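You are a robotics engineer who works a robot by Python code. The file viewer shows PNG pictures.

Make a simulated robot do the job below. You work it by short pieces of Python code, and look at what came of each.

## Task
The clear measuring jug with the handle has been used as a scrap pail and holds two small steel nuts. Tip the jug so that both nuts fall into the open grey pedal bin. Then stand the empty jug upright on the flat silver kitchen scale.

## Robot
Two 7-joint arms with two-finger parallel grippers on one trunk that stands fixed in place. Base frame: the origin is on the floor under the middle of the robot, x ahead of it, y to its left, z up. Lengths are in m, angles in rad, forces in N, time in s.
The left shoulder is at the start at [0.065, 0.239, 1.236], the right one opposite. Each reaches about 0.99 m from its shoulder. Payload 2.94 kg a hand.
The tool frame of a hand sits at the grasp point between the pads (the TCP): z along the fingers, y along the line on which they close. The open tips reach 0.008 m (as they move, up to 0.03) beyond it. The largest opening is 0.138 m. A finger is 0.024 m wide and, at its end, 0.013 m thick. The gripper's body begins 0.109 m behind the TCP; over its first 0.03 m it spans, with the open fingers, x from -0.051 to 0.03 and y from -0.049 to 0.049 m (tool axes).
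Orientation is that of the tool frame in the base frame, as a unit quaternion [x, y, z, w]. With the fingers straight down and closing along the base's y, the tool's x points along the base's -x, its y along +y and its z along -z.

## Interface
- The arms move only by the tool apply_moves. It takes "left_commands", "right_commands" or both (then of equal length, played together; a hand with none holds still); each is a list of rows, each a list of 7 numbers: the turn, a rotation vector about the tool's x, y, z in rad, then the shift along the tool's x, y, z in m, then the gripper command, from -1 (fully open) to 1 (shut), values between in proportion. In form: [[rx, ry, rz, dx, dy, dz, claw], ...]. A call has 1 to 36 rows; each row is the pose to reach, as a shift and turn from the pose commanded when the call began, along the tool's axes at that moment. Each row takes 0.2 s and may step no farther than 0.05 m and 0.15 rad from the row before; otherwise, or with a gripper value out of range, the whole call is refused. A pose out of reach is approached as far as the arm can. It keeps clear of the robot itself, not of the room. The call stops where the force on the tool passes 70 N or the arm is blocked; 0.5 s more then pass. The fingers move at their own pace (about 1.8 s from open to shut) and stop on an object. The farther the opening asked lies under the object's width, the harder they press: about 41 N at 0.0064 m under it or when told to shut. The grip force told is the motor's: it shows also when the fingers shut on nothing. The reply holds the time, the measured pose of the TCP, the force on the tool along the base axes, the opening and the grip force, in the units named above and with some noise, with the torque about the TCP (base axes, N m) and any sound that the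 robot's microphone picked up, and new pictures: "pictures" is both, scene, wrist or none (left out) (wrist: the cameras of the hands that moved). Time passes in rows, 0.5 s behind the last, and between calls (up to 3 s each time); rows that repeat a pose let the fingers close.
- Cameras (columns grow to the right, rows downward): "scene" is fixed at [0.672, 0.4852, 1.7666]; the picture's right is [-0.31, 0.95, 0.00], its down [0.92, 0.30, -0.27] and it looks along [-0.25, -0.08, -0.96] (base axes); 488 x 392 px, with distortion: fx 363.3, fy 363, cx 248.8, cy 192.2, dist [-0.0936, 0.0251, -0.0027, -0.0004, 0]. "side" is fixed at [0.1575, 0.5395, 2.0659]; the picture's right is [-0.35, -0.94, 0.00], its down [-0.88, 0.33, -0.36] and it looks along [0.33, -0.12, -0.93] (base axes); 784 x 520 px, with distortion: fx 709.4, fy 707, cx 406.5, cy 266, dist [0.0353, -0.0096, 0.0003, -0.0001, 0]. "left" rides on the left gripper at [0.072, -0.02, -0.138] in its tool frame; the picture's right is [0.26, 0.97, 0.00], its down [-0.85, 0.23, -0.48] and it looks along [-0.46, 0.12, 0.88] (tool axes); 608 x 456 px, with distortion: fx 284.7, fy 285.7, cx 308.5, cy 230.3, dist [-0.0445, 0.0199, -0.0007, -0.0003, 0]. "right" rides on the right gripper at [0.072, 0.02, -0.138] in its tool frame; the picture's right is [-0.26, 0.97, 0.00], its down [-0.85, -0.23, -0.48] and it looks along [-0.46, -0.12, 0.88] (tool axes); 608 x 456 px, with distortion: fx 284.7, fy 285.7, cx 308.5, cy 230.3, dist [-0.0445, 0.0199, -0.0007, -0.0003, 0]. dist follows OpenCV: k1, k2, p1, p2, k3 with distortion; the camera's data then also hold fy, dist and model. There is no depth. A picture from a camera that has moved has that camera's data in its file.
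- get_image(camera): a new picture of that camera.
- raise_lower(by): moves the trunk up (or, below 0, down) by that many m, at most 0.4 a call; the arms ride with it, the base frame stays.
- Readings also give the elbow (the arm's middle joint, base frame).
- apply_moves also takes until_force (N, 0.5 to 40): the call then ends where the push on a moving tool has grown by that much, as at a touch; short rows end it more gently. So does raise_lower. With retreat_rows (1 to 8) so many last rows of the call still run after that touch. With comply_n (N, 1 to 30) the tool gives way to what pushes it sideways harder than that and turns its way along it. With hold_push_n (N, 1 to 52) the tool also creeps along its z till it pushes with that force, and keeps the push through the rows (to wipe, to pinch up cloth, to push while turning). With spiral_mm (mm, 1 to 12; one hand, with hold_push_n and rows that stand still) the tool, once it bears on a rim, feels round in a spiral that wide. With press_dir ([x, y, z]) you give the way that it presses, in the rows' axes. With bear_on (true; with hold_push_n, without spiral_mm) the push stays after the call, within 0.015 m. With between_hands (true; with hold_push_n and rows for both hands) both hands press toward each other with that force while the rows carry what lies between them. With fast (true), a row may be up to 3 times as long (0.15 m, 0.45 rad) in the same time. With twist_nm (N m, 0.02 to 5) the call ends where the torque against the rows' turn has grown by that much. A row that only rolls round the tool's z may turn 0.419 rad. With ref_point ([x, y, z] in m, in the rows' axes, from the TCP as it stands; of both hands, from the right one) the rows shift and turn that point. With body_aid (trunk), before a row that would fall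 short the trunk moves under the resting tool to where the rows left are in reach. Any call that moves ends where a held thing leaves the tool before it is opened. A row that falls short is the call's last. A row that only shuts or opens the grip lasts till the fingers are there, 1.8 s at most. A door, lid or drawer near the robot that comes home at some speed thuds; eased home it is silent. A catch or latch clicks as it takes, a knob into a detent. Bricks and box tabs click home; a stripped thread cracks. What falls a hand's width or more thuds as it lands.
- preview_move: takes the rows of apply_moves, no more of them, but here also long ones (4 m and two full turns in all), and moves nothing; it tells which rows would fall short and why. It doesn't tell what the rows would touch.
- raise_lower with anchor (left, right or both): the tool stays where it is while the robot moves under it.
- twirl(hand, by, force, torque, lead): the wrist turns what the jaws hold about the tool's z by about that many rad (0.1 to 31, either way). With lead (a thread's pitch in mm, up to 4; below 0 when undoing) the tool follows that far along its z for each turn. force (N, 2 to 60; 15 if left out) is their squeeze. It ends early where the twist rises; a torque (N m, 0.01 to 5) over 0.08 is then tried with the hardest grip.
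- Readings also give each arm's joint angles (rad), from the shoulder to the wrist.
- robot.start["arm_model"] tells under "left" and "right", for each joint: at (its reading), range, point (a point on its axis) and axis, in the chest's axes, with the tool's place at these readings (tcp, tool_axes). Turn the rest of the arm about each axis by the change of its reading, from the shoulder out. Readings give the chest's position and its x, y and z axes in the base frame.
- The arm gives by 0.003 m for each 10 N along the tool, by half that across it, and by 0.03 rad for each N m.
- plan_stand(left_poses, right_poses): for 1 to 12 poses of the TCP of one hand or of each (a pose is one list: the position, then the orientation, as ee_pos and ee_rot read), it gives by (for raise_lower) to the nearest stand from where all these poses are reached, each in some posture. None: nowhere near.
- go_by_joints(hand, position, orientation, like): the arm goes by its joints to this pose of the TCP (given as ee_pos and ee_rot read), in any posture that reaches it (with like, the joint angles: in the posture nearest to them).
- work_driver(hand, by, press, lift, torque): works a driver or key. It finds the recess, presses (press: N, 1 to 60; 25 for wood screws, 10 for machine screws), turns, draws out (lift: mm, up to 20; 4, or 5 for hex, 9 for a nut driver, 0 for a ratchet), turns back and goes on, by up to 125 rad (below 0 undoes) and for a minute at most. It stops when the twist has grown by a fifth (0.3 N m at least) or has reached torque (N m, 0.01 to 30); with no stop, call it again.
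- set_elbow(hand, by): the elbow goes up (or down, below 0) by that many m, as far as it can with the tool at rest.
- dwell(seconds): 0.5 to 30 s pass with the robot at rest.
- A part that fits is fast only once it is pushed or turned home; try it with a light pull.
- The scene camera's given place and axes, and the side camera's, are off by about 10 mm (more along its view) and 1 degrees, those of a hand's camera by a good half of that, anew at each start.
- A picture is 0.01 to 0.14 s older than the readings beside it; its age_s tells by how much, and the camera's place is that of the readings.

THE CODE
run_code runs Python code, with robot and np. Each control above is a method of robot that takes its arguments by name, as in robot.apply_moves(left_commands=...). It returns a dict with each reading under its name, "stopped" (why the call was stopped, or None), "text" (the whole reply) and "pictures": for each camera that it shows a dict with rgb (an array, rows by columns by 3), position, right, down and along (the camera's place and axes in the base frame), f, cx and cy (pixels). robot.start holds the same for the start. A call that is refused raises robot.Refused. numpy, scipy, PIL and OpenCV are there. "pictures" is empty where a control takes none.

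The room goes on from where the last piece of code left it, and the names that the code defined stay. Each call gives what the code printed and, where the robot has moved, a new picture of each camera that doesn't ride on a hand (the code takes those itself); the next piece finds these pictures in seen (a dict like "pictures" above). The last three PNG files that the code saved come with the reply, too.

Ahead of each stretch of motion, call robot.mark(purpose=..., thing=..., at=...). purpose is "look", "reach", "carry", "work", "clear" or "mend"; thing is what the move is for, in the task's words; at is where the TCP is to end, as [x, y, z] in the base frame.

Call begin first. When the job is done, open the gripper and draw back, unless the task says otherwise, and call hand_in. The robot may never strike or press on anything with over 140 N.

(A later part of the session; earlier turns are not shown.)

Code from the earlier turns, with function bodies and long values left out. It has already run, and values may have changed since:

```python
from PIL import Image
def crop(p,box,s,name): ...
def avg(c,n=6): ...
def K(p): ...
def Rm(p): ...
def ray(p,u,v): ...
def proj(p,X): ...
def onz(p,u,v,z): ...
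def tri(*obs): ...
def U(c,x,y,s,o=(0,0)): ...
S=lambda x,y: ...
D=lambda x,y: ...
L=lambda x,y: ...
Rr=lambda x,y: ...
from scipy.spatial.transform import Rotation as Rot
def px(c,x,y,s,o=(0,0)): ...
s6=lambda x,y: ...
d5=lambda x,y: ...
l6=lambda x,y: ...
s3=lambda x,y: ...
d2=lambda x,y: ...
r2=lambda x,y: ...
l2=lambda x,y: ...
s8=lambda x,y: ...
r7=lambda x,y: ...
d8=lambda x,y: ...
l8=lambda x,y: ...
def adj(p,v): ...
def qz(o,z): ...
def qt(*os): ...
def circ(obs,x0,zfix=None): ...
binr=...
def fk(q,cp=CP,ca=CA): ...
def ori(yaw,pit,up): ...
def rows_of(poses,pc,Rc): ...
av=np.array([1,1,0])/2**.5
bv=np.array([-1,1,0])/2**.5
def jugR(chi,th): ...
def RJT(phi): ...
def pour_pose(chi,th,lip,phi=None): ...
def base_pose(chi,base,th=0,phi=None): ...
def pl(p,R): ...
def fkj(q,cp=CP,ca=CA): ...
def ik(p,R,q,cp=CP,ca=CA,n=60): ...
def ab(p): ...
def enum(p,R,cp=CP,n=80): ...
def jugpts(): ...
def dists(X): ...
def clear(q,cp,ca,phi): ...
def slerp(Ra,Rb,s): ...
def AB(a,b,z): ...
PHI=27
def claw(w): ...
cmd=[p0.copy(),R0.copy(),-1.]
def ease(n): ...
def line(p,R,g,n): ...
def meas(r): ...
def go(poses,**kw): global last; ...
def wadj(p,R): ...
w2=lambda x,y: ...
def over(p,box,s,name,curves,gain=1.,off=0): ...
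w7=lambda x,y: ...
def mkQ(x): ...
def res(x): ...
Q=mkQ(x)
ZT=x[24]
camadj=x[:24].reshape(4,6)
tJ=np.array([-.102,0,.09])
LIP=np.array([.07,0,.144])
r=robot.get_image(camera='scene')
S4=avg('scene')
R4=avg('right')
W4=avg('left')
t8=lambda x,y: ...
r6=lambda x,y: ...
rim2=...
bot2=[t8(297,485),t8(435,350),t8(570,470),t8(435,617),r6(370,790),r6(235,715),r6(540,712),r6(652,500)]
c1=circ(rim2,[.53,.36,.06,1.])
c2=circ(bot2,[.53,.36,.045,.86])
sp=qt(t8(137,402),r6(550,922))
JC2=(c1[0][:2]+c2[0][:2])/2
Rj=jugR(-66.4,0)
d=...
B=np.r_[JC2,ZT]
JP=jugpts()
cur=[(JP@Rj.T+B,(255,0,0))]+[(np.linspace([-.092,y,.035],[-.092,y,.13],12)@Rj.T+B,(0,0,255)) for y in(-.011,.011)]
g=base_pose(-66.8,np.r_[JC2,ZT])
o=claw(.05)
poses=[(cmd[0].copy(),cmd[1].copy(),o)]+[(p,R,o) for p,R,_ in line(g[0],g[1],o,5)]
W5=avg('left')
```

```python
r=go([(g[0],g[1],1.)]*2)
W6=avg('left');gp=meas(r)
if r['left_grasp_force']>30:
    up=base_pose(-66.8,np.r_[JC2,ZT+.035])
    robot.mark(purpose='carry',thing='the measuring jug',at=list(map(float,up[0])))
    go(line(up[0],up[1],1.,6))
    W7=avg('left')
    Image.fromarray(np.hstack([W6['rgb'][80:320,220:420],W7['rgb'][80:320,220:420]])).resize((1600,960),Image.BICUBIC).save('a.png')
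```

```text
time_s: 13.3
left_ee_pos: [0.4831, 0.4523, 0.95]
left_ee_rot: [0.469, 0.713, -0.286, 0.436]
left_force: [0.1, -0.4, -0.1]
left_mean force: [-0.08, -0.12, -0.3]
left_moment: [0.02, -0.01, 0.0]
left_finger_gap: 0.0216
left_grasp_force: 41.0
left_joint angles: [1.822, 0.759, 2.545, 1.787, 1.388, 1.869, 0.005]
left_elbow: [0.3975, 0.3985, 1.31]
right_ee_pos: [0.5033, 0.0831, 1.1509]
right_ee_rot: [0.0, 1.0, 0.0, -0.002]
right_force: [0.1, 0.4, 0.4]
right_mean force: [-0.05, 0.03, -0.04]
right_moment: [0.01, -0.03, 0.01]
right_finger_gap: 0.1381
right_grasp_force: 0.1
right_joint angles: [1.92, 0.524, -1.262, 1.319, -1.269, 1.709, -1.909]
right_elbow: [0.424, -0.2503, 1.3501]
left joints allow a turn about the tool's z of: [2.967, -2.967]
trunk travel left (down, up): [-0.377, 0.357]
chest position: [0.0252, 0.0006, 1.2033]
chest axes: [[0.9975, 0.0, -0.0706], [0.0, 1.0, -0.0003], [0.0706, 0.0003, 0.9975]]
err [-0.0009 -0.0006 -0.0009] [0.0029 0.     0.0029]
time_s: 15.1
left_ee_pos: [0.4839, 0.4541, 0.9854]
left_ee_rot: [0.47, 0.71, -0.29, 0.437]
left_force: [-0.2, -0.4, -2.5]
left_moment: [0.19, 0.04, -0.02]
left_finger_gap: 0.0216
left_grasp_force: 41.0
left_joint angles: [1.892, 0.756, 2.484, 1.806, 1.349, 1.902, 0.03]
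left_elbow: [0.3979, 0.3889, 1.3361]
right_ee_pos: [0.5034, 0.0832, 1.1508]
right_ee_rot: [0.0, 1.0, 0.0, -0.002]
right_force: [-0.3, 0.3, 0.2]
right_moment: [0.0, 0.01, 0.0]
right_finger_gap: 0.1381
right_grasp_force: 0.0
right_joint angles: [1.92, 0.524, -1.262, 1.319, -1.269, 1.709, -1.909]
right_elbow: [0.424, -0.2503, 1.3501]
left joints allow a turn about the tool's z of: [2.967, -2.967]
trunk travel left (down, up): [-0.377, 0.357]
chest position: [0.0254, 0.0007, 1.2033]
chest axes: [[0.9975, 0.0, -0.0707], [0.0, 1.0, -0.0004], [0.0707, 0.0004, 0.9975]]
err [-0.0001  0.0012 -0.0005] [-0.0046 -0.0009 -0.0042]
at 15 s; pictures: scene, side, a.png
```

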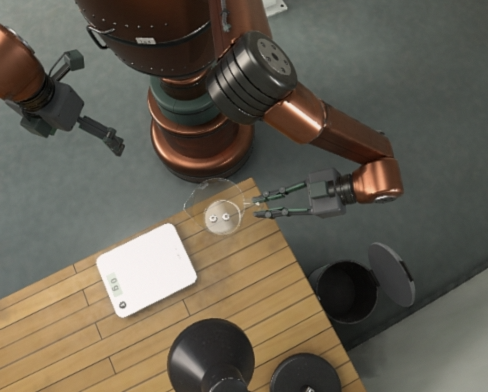

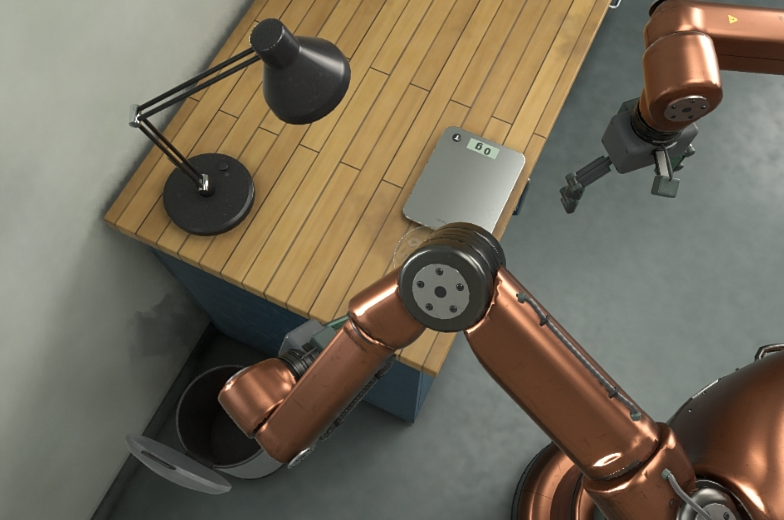

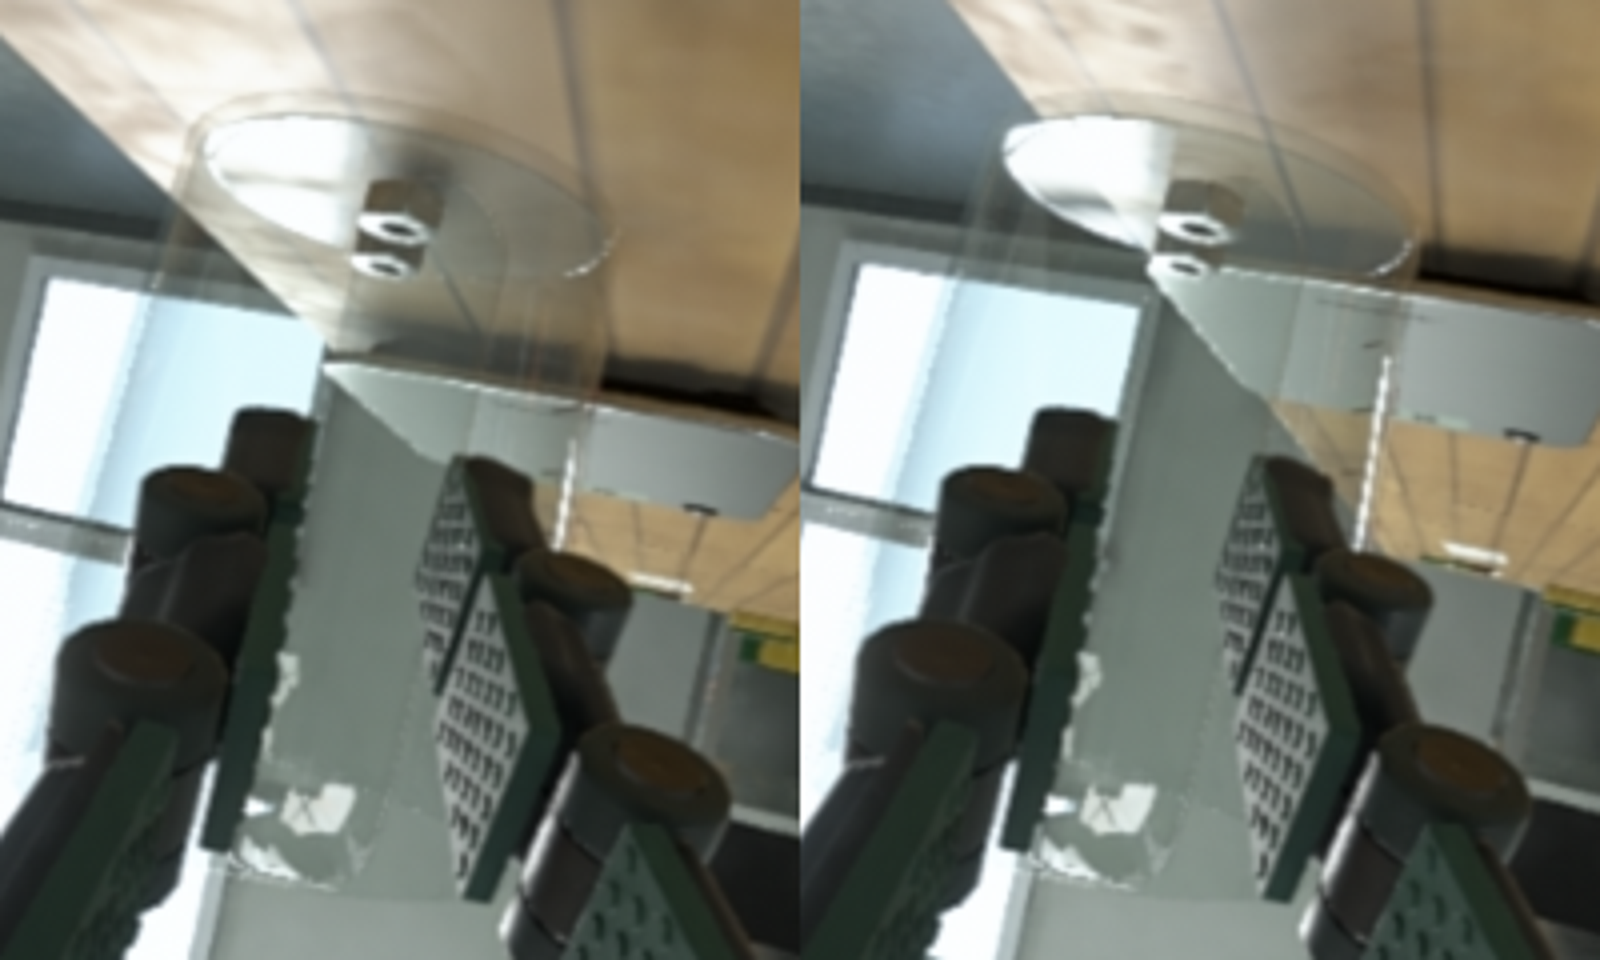

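```python
from scipy.interpolate import CubicSpline,PchipInterpolator
print('lid top',ab(qt(s3(1222,812),d2(316,920),l8(805,695))[0]),'hinge',ab(qt(s3(1125,833),l8(625,450))[0]))
print('shade',circ([s3(635,955),s3(503,1090),s3(764,1085),s3(540,995),s3(730,995),d2(598,249),d2(701,150),d2(670,212),d2(545,222)],[.78,.44,.08,1.15]))
print('cabinet foot',ab(qz(l2(482,273),0)),ab(qz(d2(438,661),0)),'top',ab(qz(s6(313,102),ZT)),ab(qz(d5(68,145),ZT)))
def spline(keys,n,g=1.,prof=None):
    ps=np.array([k[0] for k in keys]);Ra=keys[0][1]
    rv=np.array([Rot.from_matrix(k[1]@Ra.T).as_rotvec() for k in keys])
    d=np.r_[0,np.cumsum(np.hypot(np.linalg.norm(np.diff(ps,axis=0),axis=1),.25*np.linalg.norm(np.diff(rv,axis=0),axis=1)))];d/=d[-1]
    cs=CubicSpline(d,np.c_[ps,rv],bc_type='natural')
    if prof is None:
        i=np.arange(n)+.5;v=np.minimum(1,np.minimum(i,n-i)/3.5);prof=np.cumsum(v)/v.sum()
    return [(v[:3],Rot.from_rotvec(v[3:]).as_matrix()@Ra,g) for v in cs(prof)]
def sim(poses,q,cp,ca,every=2):
    for i,(p,R,_) in enumerate(poses):
        q,e=ik(p,R,q,cp,ca);Rj=R@RJT(PHI).T
        if i%every==0 or i==len(poses)-1:
            print(i+1,q.round(2),round(e,3),'tilt',round(np.degrees(np.arccos(min(1,Rj[2,2])))),'side',round(np.degrees(np.arctan2(-Rj[2,1],-Rj[2,0]))),'lip',ab(p+Rj@(LIP-tJ)).round(3),clear(q,cp,ca,PHI))
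    return q
DZ=np.array([0,0,.26])
pA=pour_pose(-155,72,[.505,.785,.55]);pAh=(pA[0]+DZ,pA[1]);print(pAh[0],ab(pAh[0]))
carry=spline([(cmd[0],cmd[1]),(AB(.70,.10,1.0),slerp(cmd[1],pA[1],.15)),(AB(.80,.19,.99),slerp(cmd[1],pA[1],.45)),pAh],24)
pk=[pA]+[pour_pose(c,t,l) for t,c,l in((92,-168,[.555,.822,.505]),(112,-180,[.58,.825,.495]),(132,-185,[.59,.82,.50]))]
pour=spline(pk,12)
cp=np.array(last['chest position']);ca=np.array(last['chest axes']).T
q=sim(carry,np.array(last['left_joint angles']),cp,ca);q=sim(pour,q,cp-DZ,ca,1)
print(robot.preview_move(left_commands=rows_of(carry+[(p+DZ,R,g_) for p,R,g_ in pour],cmd[0],cmd[1]))['text'])
```

```text
lid top [0.99113353 0.34080661 0.60036293] hinge [0.98958805 0.3175797  0.32811485]
shade (array([0.7944, 0.4602, 0.0677, 1.1897]), np.float64(0.006))
cabinet foot [ 0.59059689 -0.03029578  0.        ] [ 1.23913956 -0.0268199   0.        ] top [0.55278389 0.00286177 0.8608847 ] [1.22740386 0.00192501 0.8608847 ]
[0.59971639 0.82916698 0.9568948 ] [1.01037312 0.16224607 0.9568948 ]
1 [1.89 0.76 2.48 1.8  1.35 1.9  0.02] 0.0 tilt 0 side -44 lip [ 0.598 -0.177  1.04 ] (0.035, 'jug', 'counter')
3 [ 1.88  0.8   2.43  1.75  1.29  1.92 -0.03] 0.0 tilt 3 side -43 lip [ 0.597 -0.141  1.038] (0.034, 'jug', 'counter')
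5 [ 1.84  0.88  2.35  1.62  1.2   1.95 -0.12] 0.0 tilt 8 side -40 lip [ 0.596 -0.08   1.032] (0.03, 'jug', 'counter')
7 [ 1.8   0.95  2.31  1.47  1.15  1.96 -0.2 ] 0.0 tilt 15 side -37 lip [ 0.601 -0.023  1.018] (0.022, 'jug', 'counter')
9 [ 1.75  1.    2.29  1.29  1.14  1.94 -0.28] 0.0 tilt 22 side -33 lip [0.614 0.029 0.994] (0.039, 'jug', 'counter')
11 [ 1.69  1.04  2.29  1.11  1.15  1.9  -0.35] 0.0 tilt 30 side -29 lip [0.637 0.074 0.964] (0.071, 'jug', 'counter')
13 [ 1.63  1.07  2.3   0.93  1.17  1.84 -0.41] 0.0 tilt 39 side -24 lip [0.668 0.112 0.931] (0.095, 'jug', 'counter')
15 [ 1.56  1.09  2.31  0.75  1.21  1.77 -0.45] 0.0 tilt 47 side -20 lip [0.708 0.142 0.9  ] (0.108, 'jug', 'counter')
17 [ 1.47  1.12  2.33  0.54  1.26  1.69 -0.47] 0.0 tilt 54 side -15 lip [0.755 0.164 0.871] (0.112, 'jug', 'counter')
19 [ 1.34  1.11  2.1   0.36  1.58  1.64 -0.5 ] 0.004 tilt 61 side -9 lip [0.81  0.181 0.845] (0.107, 'jug', 'counter')
21 [ 1.38  1.03  2.08  0.44  1.57  1.49 -0.67] 0.011 tilt 68 side -4 lip [0.87  0.193 0.822] (0.097, 'jug', 'counter')
23 [ 1.4   0.99  2.08  0.49  1.56  1.4  -0.76] 0.018 tilt 72 side 0 lip [0.907 0.197 0.811] (0.09, 'jug', 'counter')
24 [ 1.4   0.99  2.08  0.49  1.56  1.39 -0.77] 0.018 tilt 72 side 0 lip [0.912 0.198 0.81 ] (0.089, 'jug', 'counter')
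1 [ 1.4   1.    2.1   0.48  1.57  1.37 -0.78] 0.014 tilt 73 side 0 lip [0.916 0.198 0.547] (0.07, 'jug', 'lid')
2 [ 1.34  1.06  2.16  0.36  1.59  1.33 -0.77] 0.005 tilt 76 side 0 lip [0.926 0.197 0.539] (0.071, 'jug', 'lid')
3 [ 1.19  1.18  2.23  0.07  1.66  1.27 -0.71] 0.0 tilt 81 side 0 lip [0.943 0.195 0.526] (0.072, 'jug', 'lid')
4 [ 1.09  1.18  1.65  0.05  2.43  1.23 -0.84] 0.013 tilt 88 side 0 lip [0.964 0.191 0.511] (0.067, 'jug', 'counter')
5 [ 1.    1.19  1.41  0.05  2.84  1.2  -1.  ] 0.026 tilt 95 side 0 lip [0.98  0.187 0.502] (0.061, 'jug', 'lid')
6 [ 0.92  1.2   1.69  0.05  2.84  1.2  -1.19] 0.037 tilt 102 side 0 lip [0.988 0.181 0.497] (0.057, 'jug', 'counter')
7 [ 0.82  1.2   1.94  0.05  2.84  1.22 -1.38] 0.045 tilt 109 side 0 lip [0.992 0.176 0.495] (0.056, 'jug', 'counter')
8 [ 0.73  1.19  2.19  0.05  2.84  1.26 -1.55] 0.05 tilt 116 side 0 lip [0.994 0.171 0.495] (0.059, 'jug', 'counter')
9 [ 0.63  1.17  2.42  0.05  2.84  1.3  -1.69] 0.051 tilt 123 side 0 lip [0.996 0.167 0.496] (0.05, 'hand', 'lid')
10 [ 0.58  1.16  2.55  0.05  2.84  1.33 -1.77] 0.049 tilt 128 side 0 lip [0.997 0.164 0.498] (0.042, 'hand', 'lid')
11 [ 0.58  1.16  2.55  0.05  2.84  1.35 -1.77] 0.054 tilt 131 side 0 lip [0.997 0.163 0.499] (0.044, 'hand', 'lid')
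12 [ 0.58  1.16  2.55  0.05  2.84  1.36 -1.78] 0.056 tilt 132 side 0 lip [0.997 0.163 0.5  ] (0.045, 'hand', 'lid')
left hand would fall short: row 19, 20, 21, 22, 23, 24, 25, 26 (row 19: the arm is stretched; short by 0.02 m and 0.087 rad; another posture of the arm reaches the last pose; with body_aid the robot looks for a place from which the rows are in reach)
at 15 s; pictures: scene, side
```

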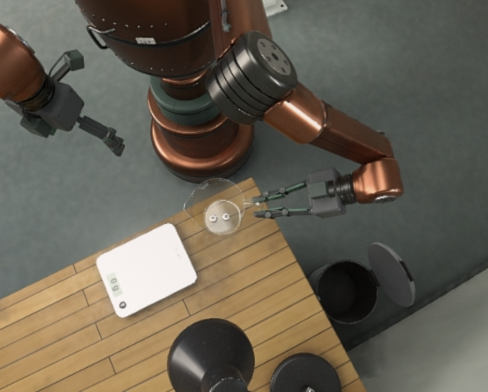

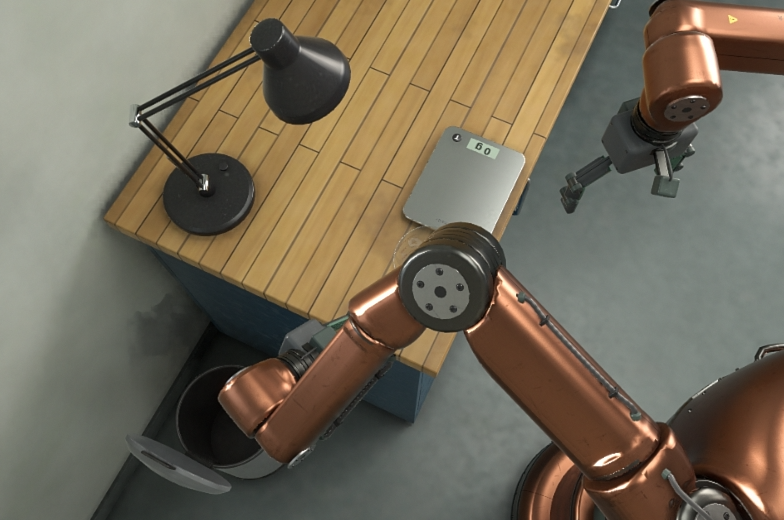

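```python
DZ=np.array([0,0,.28])
pA=pour_pose(-155,70,AB(.825,.20,.55));pAh=(pA[0]+DZ,pA[1]);print(pAh[0],ab(pAh[0]))
carry=spline([(cmd[0],cmd[1]),(AB(.69,.09,1.008),slerp(cmd[1],pA[1],.17)),(AB(.77,.17,1.0),slerp(cmd[1],pA[1],.5)),pAh],22)
pk=[pA]+[pour_pose(c,t,l) for t,c,l in((90,-165,AB(.935,.19,.51)),(108,-176,AB(.99,.175,.495)),(132,-185,AB(1.0,.165,.50)))]
pour=spline(pk,14,prof=np.arange(1,15)/14)
q=sim(carry,np.array(last['left_joint angles']),cp,ca);q=sim(pour,q,cp-DZ,ca,1)
print(robot.preview_move(left_commands=rows_of(carry+[(p+DZ,R,g_) for p,R,g_ in pour],cmd[0],cmd[1]))['text'])
```

```text
[0.54124667 0.7710911  0.97315804] [0.92796293 0.16252456 0.97315804]
1 [1.89 0.76 2.48 1.8  1.35 1.9  0.02] 0.0 tilt 0 side -44 lip [ 0.598 -0.177  1.04 ] (0.035, 'jug', 'counter')
3 [ 1.89  0.79  2.42  1.76  1.28  1.92 -0.04] 0.0 tilt 4 side -42 lip [ 0.593 -0.142  1.04 ] (0.036, 'jug', 'counter')
5 [ 1.87  0.86  2.33  1.65  1.18  1.94 -0.15] 0.0 tilt 10 side -39 lip [ 0.585 -0.082  1.036] (0.034, 'jug', 'counter')
7 [ 1.85  0.9   2.27  1.53  1.12  1.93 -0.26] 0.0 tilt 17 side -36 lip [ 0.584 -0.026  1.021] (0.026, 'jug', 'counter')
9 [ 1.83  0.93  2.24  1.41  1.09  1.88 -0.38] 0.0 tilt 25 side -31 lip [0.591 0.026 0.994] (0.036, 'jug', 'counter')
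11 [ 1.81  0.94  2.22  1.3   1.09  1.81 -0.5 ] 0.0 tilt 34 side -26 lip [0.609 0.072 0.96 ] (0.062, 'jug', 'counter')
13 [ 1.8   0.93  2.2   1.23  1.1   1.71 -0.61] 0.0 tilt 43 side -21 lip [0.639 0.111 0.926] (0.082, 'jug', 'counter')
15 [ 1.79  0.91  2.2   1.18  1.13  1.59 -0.72] 0.0 tilt 51 side -16 lip [0.679 0.143 0.895] (0.094, 'jug', 'counter')
17 [ 1.78  0.88  2.21  1.14  1.16  1.46 -0.84] 0.0 tilt 59 side -10 lip [0.728 0.169 0.867] (0.097, 'jug', 'counter')
19 [ 1.77  0.85  2.22  1.12  1.2   1.32 -0.97] 0.0 tilt 66 side -4 lip [0.785 0.189 0.843] (0.095, 'jug', 'counter')
21 [ 1.76  0.84  2.24  1.11  1.23  1.24 -1.04] 0.0 tilt 70 side 0 lip [0.82  0.199 0.831] (0.092, 'jug', 'counter')
22 [ 1.76  0.84  2.24  1.11  1.23  1.23 -1.05] 0.0 tilt 70 side 0 lip [0.825 0.2   0.83 ] (0.091, 'jug', 'counter')
1 [ 1.77  0.85  2.27  1.13  1.28  1.16 -1.13] 0.0 tilt 74 side 0 lip [0.85  0.199 0.54 ] (0.072, 'jug', 'lid')
2 [ 1.78  0.87  2.32  1.15  1.34  1.1  -1.22] 0.0 tilt 78 side 0 lip [0.874 0.197 0.531] (0.071, 'jug', 'lid')
3 [ 1.78  0.89  2.36  1.17  1.4   1.04 -1.32] 0.0 tilt 83 side 0 lip [0.898 0.195 0.522] (0.072, 'jug', 'lid')
4 [ 1.79  0.92  2.42  1.19  1.46  1.   -1.44] 0.0 tilt 87 side 0 lip [0.92  0.192 0.515] (0.071, 'jug', 'counter')
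5 [ 1.79  0.95  2.47  1.21  1.53  0.96 -1.57] 0.0 tilt 91 side 0 lip [0.941 0.189 0.508] (0.066, 'jug', 'counter')
6 [ 1.8   0.99  2.53  1.23  1.6   0.95 -1.72] 0.0 tilt 96 side 0 lip [0.958 0.185 0.503] (0.061, 'jug', 'counter')
7 [ 1.76  1.    2.55  1.24  1.72  1.   -1.86] 0.0 tilt 100 side 0 lip [0.973 0.181 0.499] (0.057, 'jug', 'counter')
8 [ 1.71  1.    2.55  1.25  1.85  1.09 -1.97] 0.0 tilt 105 side 0 lip [0.984 0.177 0.496] (0.054, 'jug', 'counter')
9 [ 1.65  1.    2.55  1.25  1.97  1.2  -2.06] 0.0 tilt 110 side 0 lip [0.993 0.174 0.494] (0.053, 'jug', 'counter')
10 [ 1.58  1.    2.55  1.24  2.08  1.31 -2.13] 0.0 tilt 114 side 0 lip [0.998 0.171 0.494] (0.053, 'jug', 'counter')
11 [ 1.5   0.99  2.55  1.23  2.19  1.42 -2.17] 0.0 tilt 119 side 0 lip [1.001 0.169 0.494] (0.056, 'jug', 'counter')
12 [ 1.4   0.98  2.55  1.21  2.3   1.53 -2.19] 0.0 tilt 123 side 0 lip [1.002 0.167 0.495] (0.054, 'up', 'counter')
13 [ 1.3   0.97  2.55  1.18  2.43  1.64 -2.19] 0.0 tilt 128 side 0 lip [1.001 0.166 0.497] (0.051, 'up', 'counter')
14 [ 1.2   0.95  2.55  1.12  2.57  1.73 -2.17] 0.0 tilt 132 side 0 lip [1.    0.165 0.5  ] (0.054, 'hand', 'lid')
every row is in reach
at 15 s; pictures: scene, side
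```

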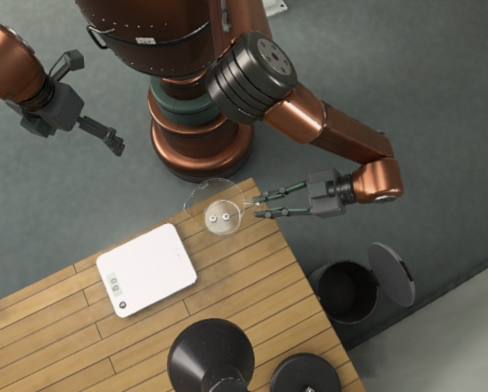

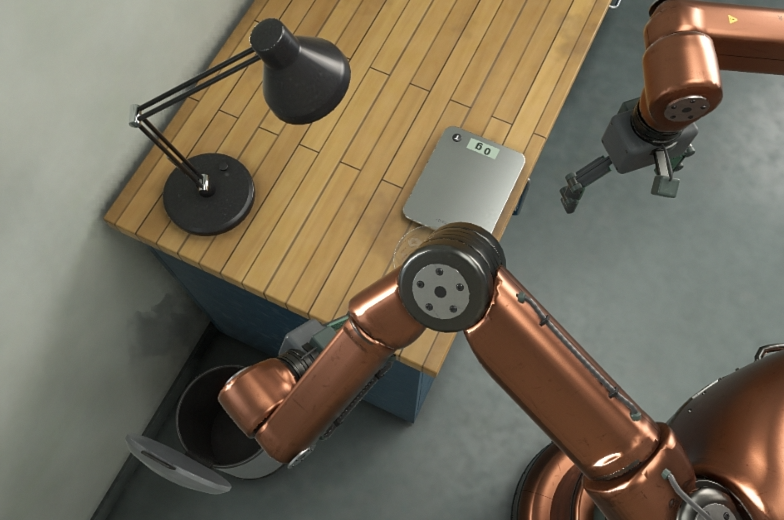

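```python
pA=pour_pose(-155,68,AB(.835,.205,.555));pAh=(pA[0]+DZ,pA[1])
carry=spline([(cmd[0],cmd[1]),(AB(.69,.09,1.012),slerp(cmd[1],pA[1],.17)),(AB(.78,.175,1.0),slerp(cmd[1],pA[1],.5)),pAh],22)
pv=robot.preview_move(left_commands=rows_of(carry,cmd[0],cmd[1]))['text'];print(pv)
if pv.startswith('every'):
    robot.mark(purpose='carry',thing='the measuring jug, to the pedal bin',at=list(map(float,pA[0])))
    go(carry);crop(avg('left',3),(0,0,608,456),2,'a.png')
```

```text
every row is in reach
time_s: 20.1
left_ee_pos: [0.5486, 0.7827, 0.9733]
left_ee_rot: [0.975, 0.217, 0.042, -0.009]
left_force: [-0.8, -0.9, -1.9]
left_moment: [0.02, -0.01, -0.04]
left_finger_gap: 0.0216
left_grasp_force: 40.9
left_joint angles: [1.691, 0.897, 2.255, 0.925, 1.192, 1.295, -0.951]
left_elbow: [0.3703, 0.4584, 1.2881]
right_ee_pos: [0.5034, 0.0832, 1.1509]
right_ee_rot: [0.0, 1.0, 0.0, -0.002]
right_force: [0.0, 0.8, -0.2]
right_moment: [-0.02, 0.0, -0.01]
right_finger_gap: 0.1381
right_grasp_force: 0.2
right_joint angles: [1.915, 0.522, -1.265, 1.321, -1.271, 1.705, -1.909]
right_elbow: [0.4225, -0.2501, 1.3527]
left joints allow a turn about the tool's z of: [2.094, -4.014]
trunk travel left (down, up): [-0.377, 0.357]
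chest position: [0.0251, 0.0007, 1.2058]
chest axes: [[0.9976, 0.0, -0.0689], [0.0, 1.0, -0.0004], [0.0689, 0.0004, 0.9976]]
err [-0.0006 -0.0011 -0.0009] [-0.0012  0.0009  0.0016]
at 20 s; pictures: scene, side, a.png
```

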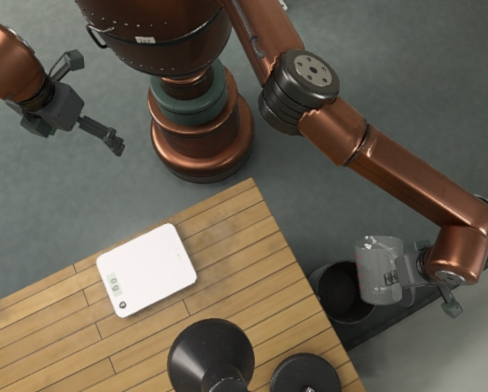

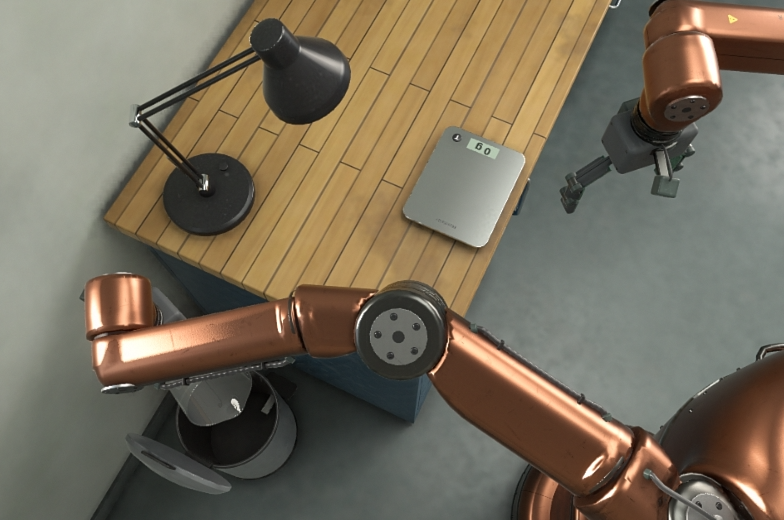

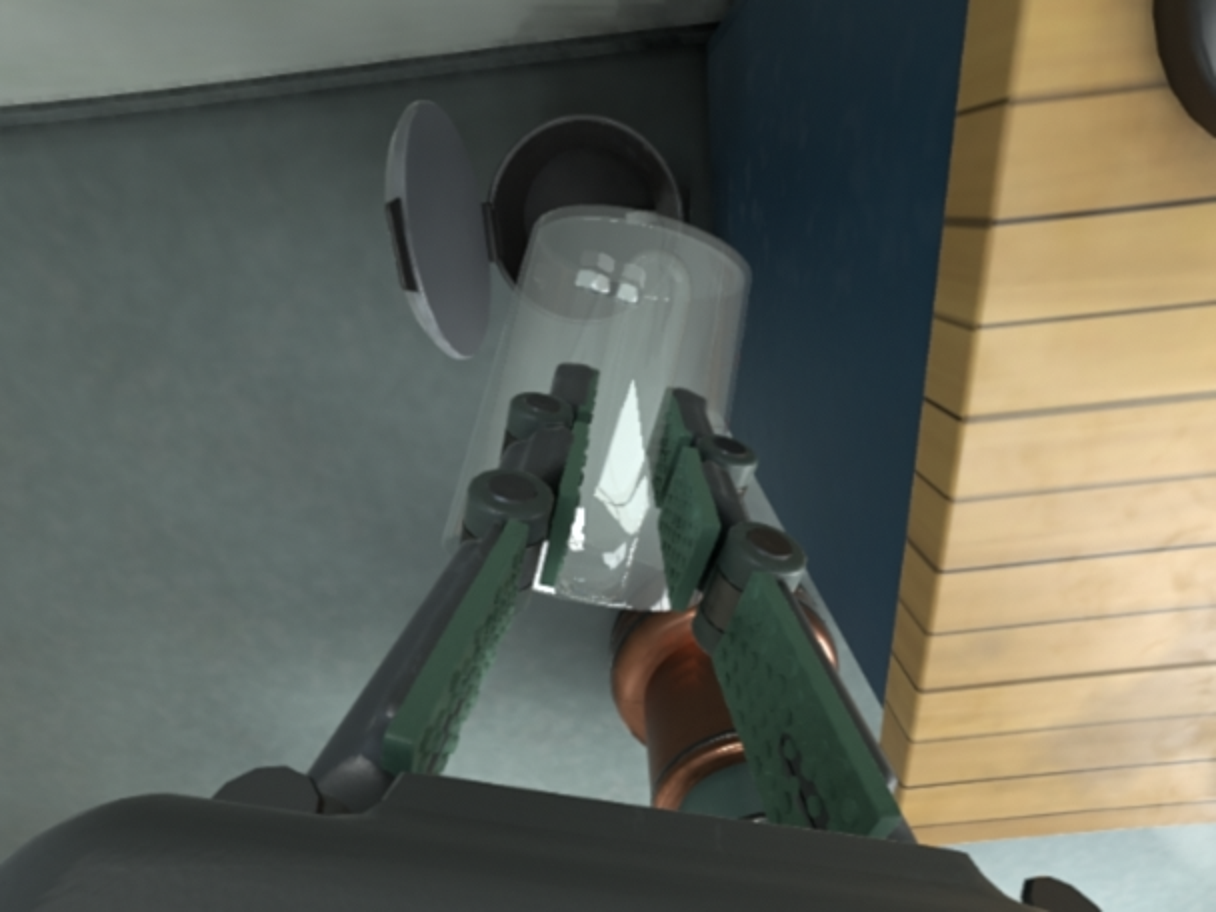

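```python
W8=avg('left',3);Q['w8']=wadj(W8,cmd[1])
binr2=binr+[px('w8',x_,y_,2) for x_,y_ in((583,116),(520,140),(491,200),(650,143),(680,195),(505,275))]
print('bin',circ(binr2,[.5,.8,.1,.3]))
robot.mark(purpose='carry',thing='the measuring jug, down to the pedal bin',at=list(map(float,cmd[0]-[0,0,.27])))
last=robot.raise_lower(by=-.27);print(last['text'])
p,R=meas(last);print(p-cmd[0],Rot.from_matrix(R@cmd[1].T).as_rotvec())
crop(avg('left',3),(0,0,608,456),2,'a.png')
```

```text
bin (array([0.5624, 0.835 , 0.1217, 0.3355]), np.float64(0.0065))
time_s: 24.2
left_ee_pos: [0.5496, 0.7832, 0.7041]
left_ee_rot: [0.976, 0.216, 0.039, -0.007]
left_force: [0.1, -0.4, -2.1]
left_moment: [0.06, 0.02, 0.03]
left_finger_gap: 0.0216
left_grasp_force: 41.1
left_joint angles: [1.998, 0.876, 2.056, 1.339, 1.367, 1.332, -1.299]
left_elbow: [0.4844, 0.4271, 1.0222]
right_ee_pos: [0.5033, 0.0846, 0.8799]
right_ee_rot: [0.001, 1.0, 0.0, -0.001]
right_force: [0.7, -0.6, -0.5]
right_moment: [-0.01, -0.01, 0.03]
right_finger_gap: 0.1381
right_grasp_force: 0.0
right_joint angles: [2.053, 0.55, -1.028, 1.599, -1.361, 1.857, -1.588]
right_elbow: [0.5312, -0.2483, 1.0314]
trunk travel left (down, up): [-0.107, 0.627]
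chest position: [0.1192, 0.001, 0.936]
chest axes: [[0.9446, -0.0002, -0.3283], [0.0, 1.0, -0.0007], [0.3283, 0.0006, 0.9446]]
[ 0.00035025 -0.00058095 -0.27014687] [-0.0063018   0.00599455 -0.00086941]
at 24 s; pictures: scene, side, a.png
```

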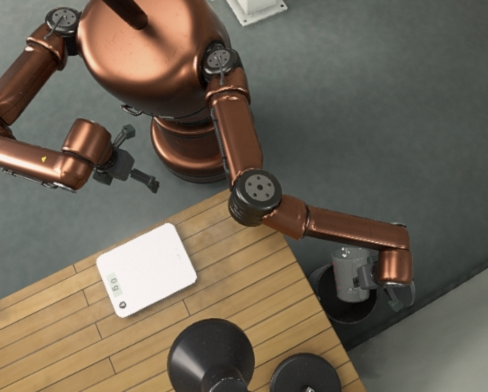

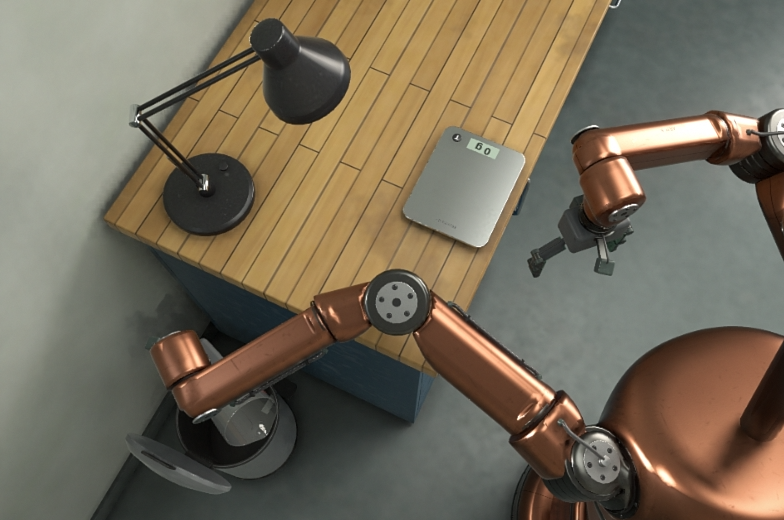

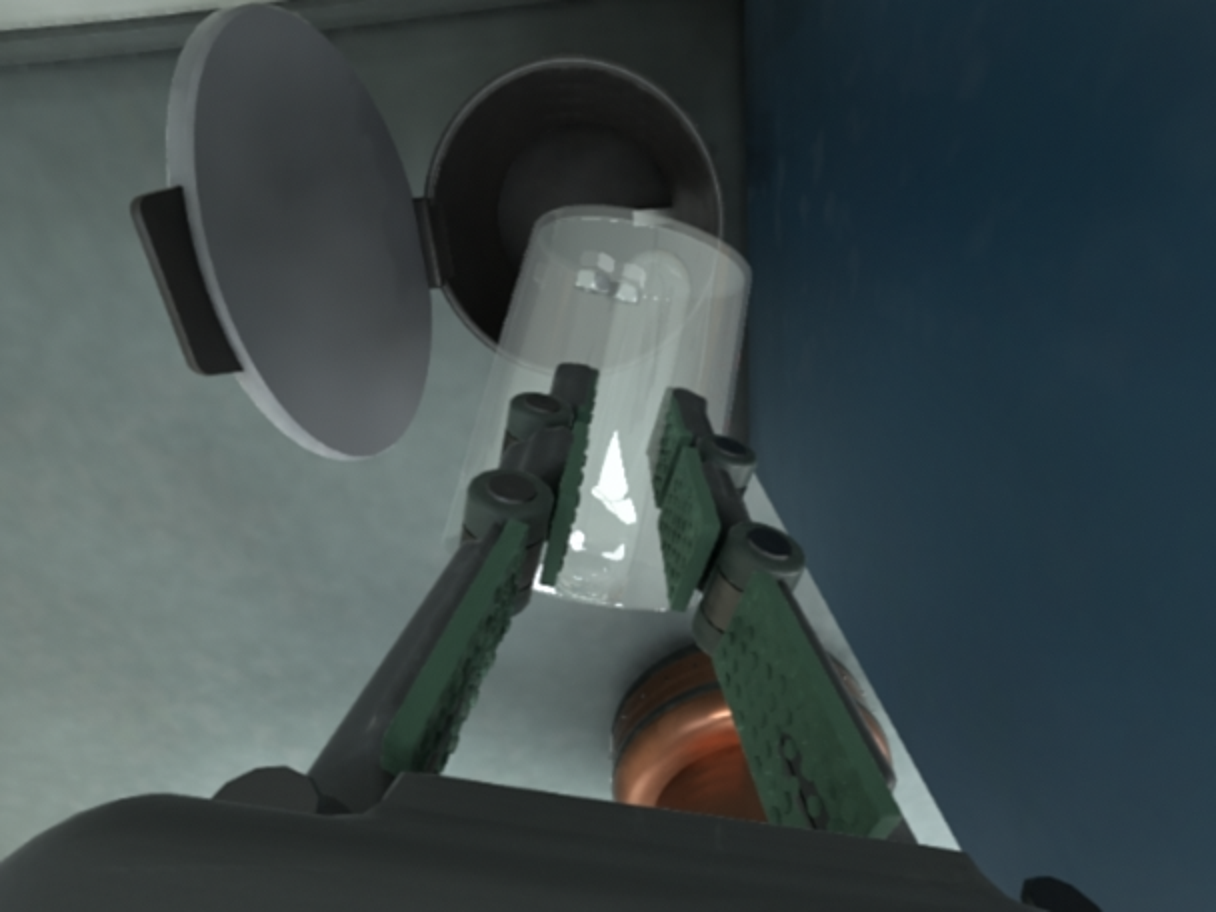

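```python
cmd[0]=cmd[0]-[0,0,.27]
W9=avg('left',3);Q['w9']=wadj(W9,cmd[1]);w9=lambda a,b:px('w9',a,b,2);w8=lambda a,b:px('w8',a,b,2)
br=[w9(*v) for v in((570,59),(470,100),(428,190),(660,92),(720,210),(450,305),(497,348),(700,300),(630,362))]
print('bin',circ(binr2+br,[.5,.8,.1,.3]),circ(binr2[len(binr):]+br,[.5,.8,.1,.3]))
print('tab',ab(qt(w9(134,200),w8(386,203),s3(1240,843),d2(283,900))[0]),ab(qt(w9(195,374),w8(402,290),s3(1208,781),d2(349,939))[0]))
cp=np.array(last['chest position']);ca=Rot.from_matrix(np.array(last['chest axes']).T).as_matrix();qn=np.array(last['left_joint angles'])
print(fkj(qn,cp,ca)[0],fkj(qn,cp,ca)[2].round(3))
for c90,c108,c132 in((-165,-176,-185),(-172,-190,-200),(-180,-200,-212)):
    pk=[(cmd[0],cmd[1])]+[pour_pose(c,t,l) for t,c,l in((90,c90,AB(.96,.20,.52)),(108,c108,AB(1.0,.185,.505)),(132,c132,AB(1.01,.175,.51)))]
    print(c90,c108,c132);sim(spline(pk,12,prof=np.arange(1,13)/12),qn,cp,ca,1)
```

```text
bin (array([0.562 , 0.8351, 0.1218, 0.3367]), np.float64(0.0063)) (array([0.5633, 0.8351, 0.1226, 0.3369]), np.float64(0.004))
tab [1.02536071 0.33651383 0.61974486] [0.95557307 0.34445667 0.60890167]
[0.54912076 0.78332252 0.70454153] [[0.138 0.175 0.93 ]
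 [0.166 0.24  0.951]
 [0.265 0.287 0.975]
 [0.486 0.425 1.023]
 [0.5   0.538 1.007]
 [0.53  0.776 0.961]
 [0.534 0.777 0.906]]
-165 -176 -185
1 [ 2.    0.9   2.1   1.35  1.44  1.27 -1.38] 0.0 tilt 73 side 0 lip [0.867 0.205 0.553] (0.065, 'jug', 'lid')
2 [ 2.01  0.93  2.14  1.34  1.51  1.22 -1.46] 0.0 tilt 78 side 0 lip [0.899 0.205 0.541] (0.063, 'jug', 'lid')
3 [ 2.01  0.96  2.19  1.34  1.59  1.18 -1.56] 0.0 tilt 83 side 0 lip [0.928 0.203 0.531] (0.063, 'jug', 'lid')
4 [ 2.01  1.    2.25  1.35  1.67  1.15 -1.69] 0.0 tilt 88 side 0 lip [0.953 0.201 0.522] (0.064, 'jug', 'lid')
5 [ 2.02  1.04  2.3   1.37  1.75  1.15 -1.84] 0.0 tilt 94 side 0 lip [0.973 0.197 0.515] (0.066, 'jug', 'lid')
6 [ 2.02  1.09  2.36  1.4   1.81  1.18 -1.99] 0.0 tilt 99 side 0 lip [0.986 0.193 0.51 ] (0.068, 'jug', 'counter')
7 [ 2.02  1.14  2.42  1.41  1.87  1.23 -2.14] 0.0 tilt 105 side 0 lip [0.996 0.188 0.506] (0.065, 'jug', 'counter')
8 [ 2.    1.21  2.48  1.41  1.9   1.29 -2.26] 0.0 tilt 110 side 0 lip [1.002 0.183 0.504] (0.062, 'jug', 'counter')
9 [ 1.94  1.27  2.55  1.4   1.93  1.38 -2.35] 0.0 tilt 116 side 0 lip [1.007 0.18  0.504] (0.064, 'jug', 'counter')
10 [ 1.71  1.19  2.55  1.36  2.14  1.62 -2.33] 0.0 tilt 121 side 0 lip [1.009 0.177 0.504] (0.047, 'up', 'counter')
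11 [ 1.48  1.12  2.55  1.29  2.39  1.81 -2.26] 0.0 tilt 127 side 0 lip [1.01  0.176 0.506] (0.017, 'up', 'counter')
12 [ 1.27  1.06  2.55  1.19  2.65  1.94 -2.17] 0.0 tilt 132 side 0 lip [1.01  0.175 0.51 ] (0.014, 'up', 'counter')
-172 -190 -200
1 [ 2.01  0.9   2.1   1.35  1.44  1.27 -1.41] 0.0 tilt 73 side 0 lip [0.867 0.205 0.552] (0.066, 'jug', 'lid')
2 [ 2.02  0.93  2.15  1.35  1.51  1.22 -1.52] 0.0 tilt 78 side 0 lip [0.899 0.205 0.54 ] (0.065, 'jug', 'lid')
3 [ 2.02  0.97  2.2   1.35  1.58  1.2  -1.65] 0.0 tilt 83 side 0 lip [0.928 0.203 0.53 ] (0.066, 'jug', 'lid')
4 [ 2.02  1.02  2.26  1.33  1.64  1.19 -1.78] 0.0 tilt 88 side 0 lip [0.953 0.201 0.522] (0.068, 'jug', 'counter')
5 [ 2.01  1.08  2.32  1.31  1.69  1.22 -1.92] 0.0 tilt 93 side 0 lip [0.973 0.198 0.516] (0.061, 'jug', 'counter')
6 [ 1.98  1.14  2.38  1.28  1.71  1.27 -2.05] 0.0 tilt 98 side 0 lip [0.986 0.194 0.511] (0.056, 'jug', 'counter')
7 [ 1.94  1.22  2.45  1.23  1.72  1.33 -2.16] 0.0 tilt 103 side 0 lip [0.995 0.189 0.507] (0.052, 'jug', 'counter')
8 [ 1.87  1.29  2.55  1.17  1.72  1.41 -2.24] 0.0 tilt 109 side 0 lip [1.001 0.185 0.505] (0.051, 'jug', 'counter')
9 [ 1.61  1.25  2.55  1.07  1.97  1.64 -2.25] 0.0 tilt 114 side 0 lip [1.005 0.181 0.504] (0.052, 'up', 'counter')
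10 [ 1.33  1.2   2.55  0.93  2.27  1.81 -2.17] 0.0 tilt 120 side 0 lip [1.007 0.178 0.504] (0.042, 'up', 'counter')
11 [ 1.02  1.18  2.55  0.69  2.64  1.88 -2.04] 0.0 tilt 126 side 0 lip [1.009 0.176 0.506] (0.061, 'hand', 'lid')
12 [ 0.9   1.15  2.55  0.63  2.84  1.92 -2.02] 0.057 tilt 132 side 0 lip [1.01  0.175 0.51 ] (0.052, 'hand', 'lid')
-180 -200 -212
1 [ 2.01  0.9   2.1   1.36  1.44  1.27 -1.44] 0.0 tilt 73 side 0 lip [0.865 0.206 0.553] (0.066, 'jug', 'lid')
2 [ 2.02  0.93  2.15  1.35  1.5   1.24 -1.57] 0.0 tilt 78 side 0 lip [0.895 0.206 0.542] (0.067, 'jug', 'lid')
3 [ 2.02  0.98  2.2   1.34  1.55  1.23 -1.71] 0.0 tilt 83 side 0 lip [0.923 0.204 0.532] (0.067, 'jug', 'counter')
4 [ 2.02  1.03  2.26  1.31  1.6   1.23 -1.85] 0.0 tilt 87 side 0 lip [0.948 0.202 0.524] (0.059, 'jug', 'counter')
5 [ 2.    1.1   2.32  1.26  1.62  1.27 -1.98] 0.0 tilt 92 side 0 lip [0.968 0.198 0.517] (0.052, 'jug', 'counter')
6 [ 1.95  1.18  2.39  1.19  1.63  1.33 -2.1 ] 0.0 tilt 97 side 0 lip [0.983 0.194 0.512] (0.048, 'jug', 'counter')
7 [ 1.87  1.26  2.5   1.09  1.62  1.41 -2.18] 0.0 tilt 102 side 0 lip [0.993 0.19  0.508] (0.046, 'jug', 'counter')
8 [ 1.64  1.28  2.55  0.95  1.79  1.59 -2.21] 0.0 tilt 108 side 0 lip [1.    0.185 0.505] (0.047, 'jug', 'counter')
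9 [ 1.27  1.26  2.55  0.68  2.17  1.78 -2.11] 0.0 tilt 113 side 0 lip [1.004 0.181 0.504] (0.05, 'jug', 'counter')
10 [ 0.85  1.29  2.55  0.29  2.65  1.76 -1.95] 0.01 tilt 119 side 0 lip [1.007 0.178 0.504] (0.053, 'jug', 'counter')
11 [ 0.66  1.28  2.55  0.14  2.84  1.76 -1.91] 0.039 tilt 126 side 0 lip [1.009 0.176 0.506] (0.048, 'jug', 'counter')
12 [ 0.59  1.24  2.55  0.14  2.84  1.83 -1.92] 0.084 tilt 132 side 0 lip [1.01  0.175 0.51 ] (0.028, 'hand', 'lid')
at 24 s; pictures: none, as the robot has not moved
```

```python
BIN=np.array([.562,.835])
def dists(X):
    X=np.atleast_2d(X);a=X@av;b=X@bv;z=X[:,2];M=lambda v:np.maximum(v,0)
    return {'counter':np.sqrt(M(.55-a)**2+M(b-.005)**2+M(abs(z-.842)-.02)**2),'cab':np.sqrt(M(.57-a)**2+M(b+.02)**2+M(z-.83)**2),'wall':1.228-a,
     'bin':np.hypot(np.linalg.norm(X[:,:2]-BIN,axis=1)-.12,M(z-.34)),
     'lid':np.hypot(M(np.hypot(a-.99,z-.48)-.135),M(abs(b-.335)-.02)),
     'lamp':np.linalg.norm(X-[.794,.46,1.23],axis=1)-.09}
pk=[(cmd[0],cmd[1])]+[pour_pose(c,t,l) for t,c,l in((88,-163,AB(.98,.195,.515)),(102,-171,AB(1.018,.182,.498)),(117,-179,AB(1.027,.176,.495)))]
dense=spline(pk,0,prof=np.linspace(0,1,401));tl=np.array([np.degrees(np.arccos((R@RJT(PHI).T)[2,2])) for _,R,_ in dense])
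want=[68.7,70.5,73.5,77,80.5,84,87.5,90.5,93.2,95.6,97.8,99.8,101.7,103.5,105.3,107.1,108.9,110.7,112.5,114.2,115.6,116.6,117]
pour=[dense[int(np.argmin(abs(tl-t)))] for t in want]
sim(pour,qn,cp,ca,2)
print(robot.preview_move(left_commands=rows_of(pour,cmd[0],cmd[1]))['text'])
```

```text
1 [ 2.    0.88  2.06  1.34  1.38  1.32 -1.31] 0.0 tilt 69 side 0 lip [0.841 0.205 0.563] (0.07, 'up', 'counter')
3 [ 1.97  0.92  2.11  1.27  1.45  1.27 -1.33] 0.0 tilt 73 side 0 lip [0.884 0.203 0.549] (0.065, 'up', 'counter')
5 [ 1.94  0.98  2.19  1.2   1.55  1.2  -1.41] 0.0 tilt 81 side 0 lip [0.939 0.2   0.53 ] (0.06, 'up', 'counter')
7 [ 1.93  1.02  2.27  1.2   1.65  1.15 -1.55] 0.0 tilt 88 side 0 lip [0.978 0.195 0.516] (0.06, 'up', 'counter')
9 [ 1.94  1.05  2.34  1.23  1.74  1.13 -1.71] 0.0 tilt 93 side 0 lip [0.998 0.19  0.507] (0.062, 'up', 'counter')
11 [ 1.94  1.08  2.39  1.27  1.81  1.14 -1.85] 0.0 tilt 98 side 0 lip [1.01  0.186 0.502] (0.065, 'up', 'counter')
13 [ 1.94  1.11  2.43  1.3   1.86  1.17 -1.97] 0.0 tilt 102 side 0 lip [1.018 0.182 0.498] (0.067, 'up', 'counter')
15 [ 1.94  1.14  2.47  1.31  1.9   1.2  -2.06] 0.0 tilt 105 side 0 lip [1.022 0.18  0.496] (0.069, 'up', 'counter')
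17 [ 1.92  1.18  2.51  1.32  1.93  1.24 -2.15] 0.0 tilt 109 side 0 lip [1.025 0.178 0.495] (0.072, 'up', 'counter')
19 [ 1.89  1.21  2.55  1.33  1.96  1.31 -2.22] 0.0 tilt 112 side 0 lip [1.027 0.177 0.494] (0.071, 'up', 'counter')
21 [ 1.8   1.19  2.55  1.32  2.05  1.42 -2.25] 0.0 tilt 116 side 0 lip [1.027 0.176 0.495] (0.058, 'up', 'counter')
23 [ 1.76  1.18  2.55  1.31  2.1   1.47 -2.26] 0.0 tilt 117 side 0 lip [1.027 0.176 0.495] (0.051, 'up', 'counter')
every row is in reach
at 24 s; pictures: scene, side
```

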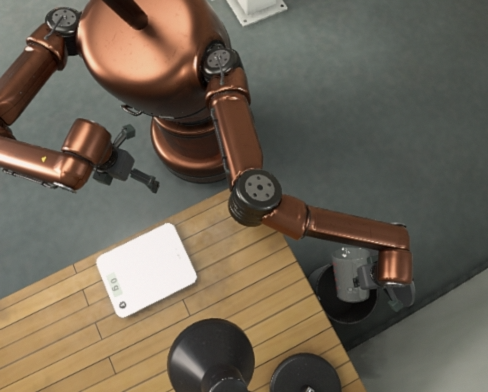

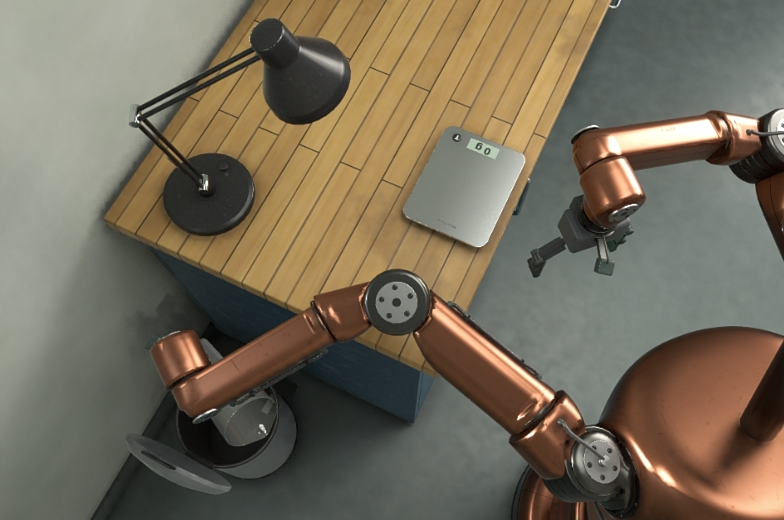

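```python
robot.mark(purpose='work',thing='the measuring jug: tip both nuts into the pedal bin',at=list(map(float,pour[-1][0])))
go(pour)
crop(avg('left',3),(0,0,608,456),2,'a.png')
over(avg('side'),(110,330,320,510),5,'b.png',[],1.8,0)
over(avg('scene'),(290,220,430,340),7,'c.png',[],1.8,0)
```

```text
time_s: 29.4
left_ee_pos: [0.5705, 0.8501, 0.6712]
left_ee_rot: [0.891, 0.008, 0.453, -0.004]
left_force: [0.0, -0.7, -1.3]
left_moment: [0.01, 0.11, -0.02]
left_finger_gap: 0.0216
left_grasp_force: 40.8
left_joint angles: [1.669, 1.105, 2.475, 1.304, 2.224, 1.559, -2.192]
left_elbow: [0.4265, 0.5131, 0.94]
right_ee_pos: [0.5028, 0.0847, 0.8795]
right_ee_rot: [0.001, 1.0, 0.0, -0.002]
right_force: [-0.6, 0.4, 0.1]
right_moment: [0.0, 0.02, -0.01]
right_finger_gap: 0.1381
right_grasp_force: 0.0
right_joint angles: [2.053, 0.55, -1.026, 1.6, -1.36, 1.857, -1.587]
right_elbow: [0.5312, -0.2483, 1.0314]
left joints allow a turn about the tool's z of: [1.222, -5.236]
trunk travel left (down, up): [-0.107, 0.627]
chest position: [0.1183, 0.0008, 0.936]
chest axes: [[0.9443, -0.0003, -0.3292], [0.0, 1.0, -0.0008], [0.3292, 0.0007, 0.9443]]
heard: thud, thud, thud
err [-0.0013 -0.     -0.0016] [-0.0002  0.0018  0.0004]
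at 29 s; pictures: scene, side, a.png, b.png, c.png
```

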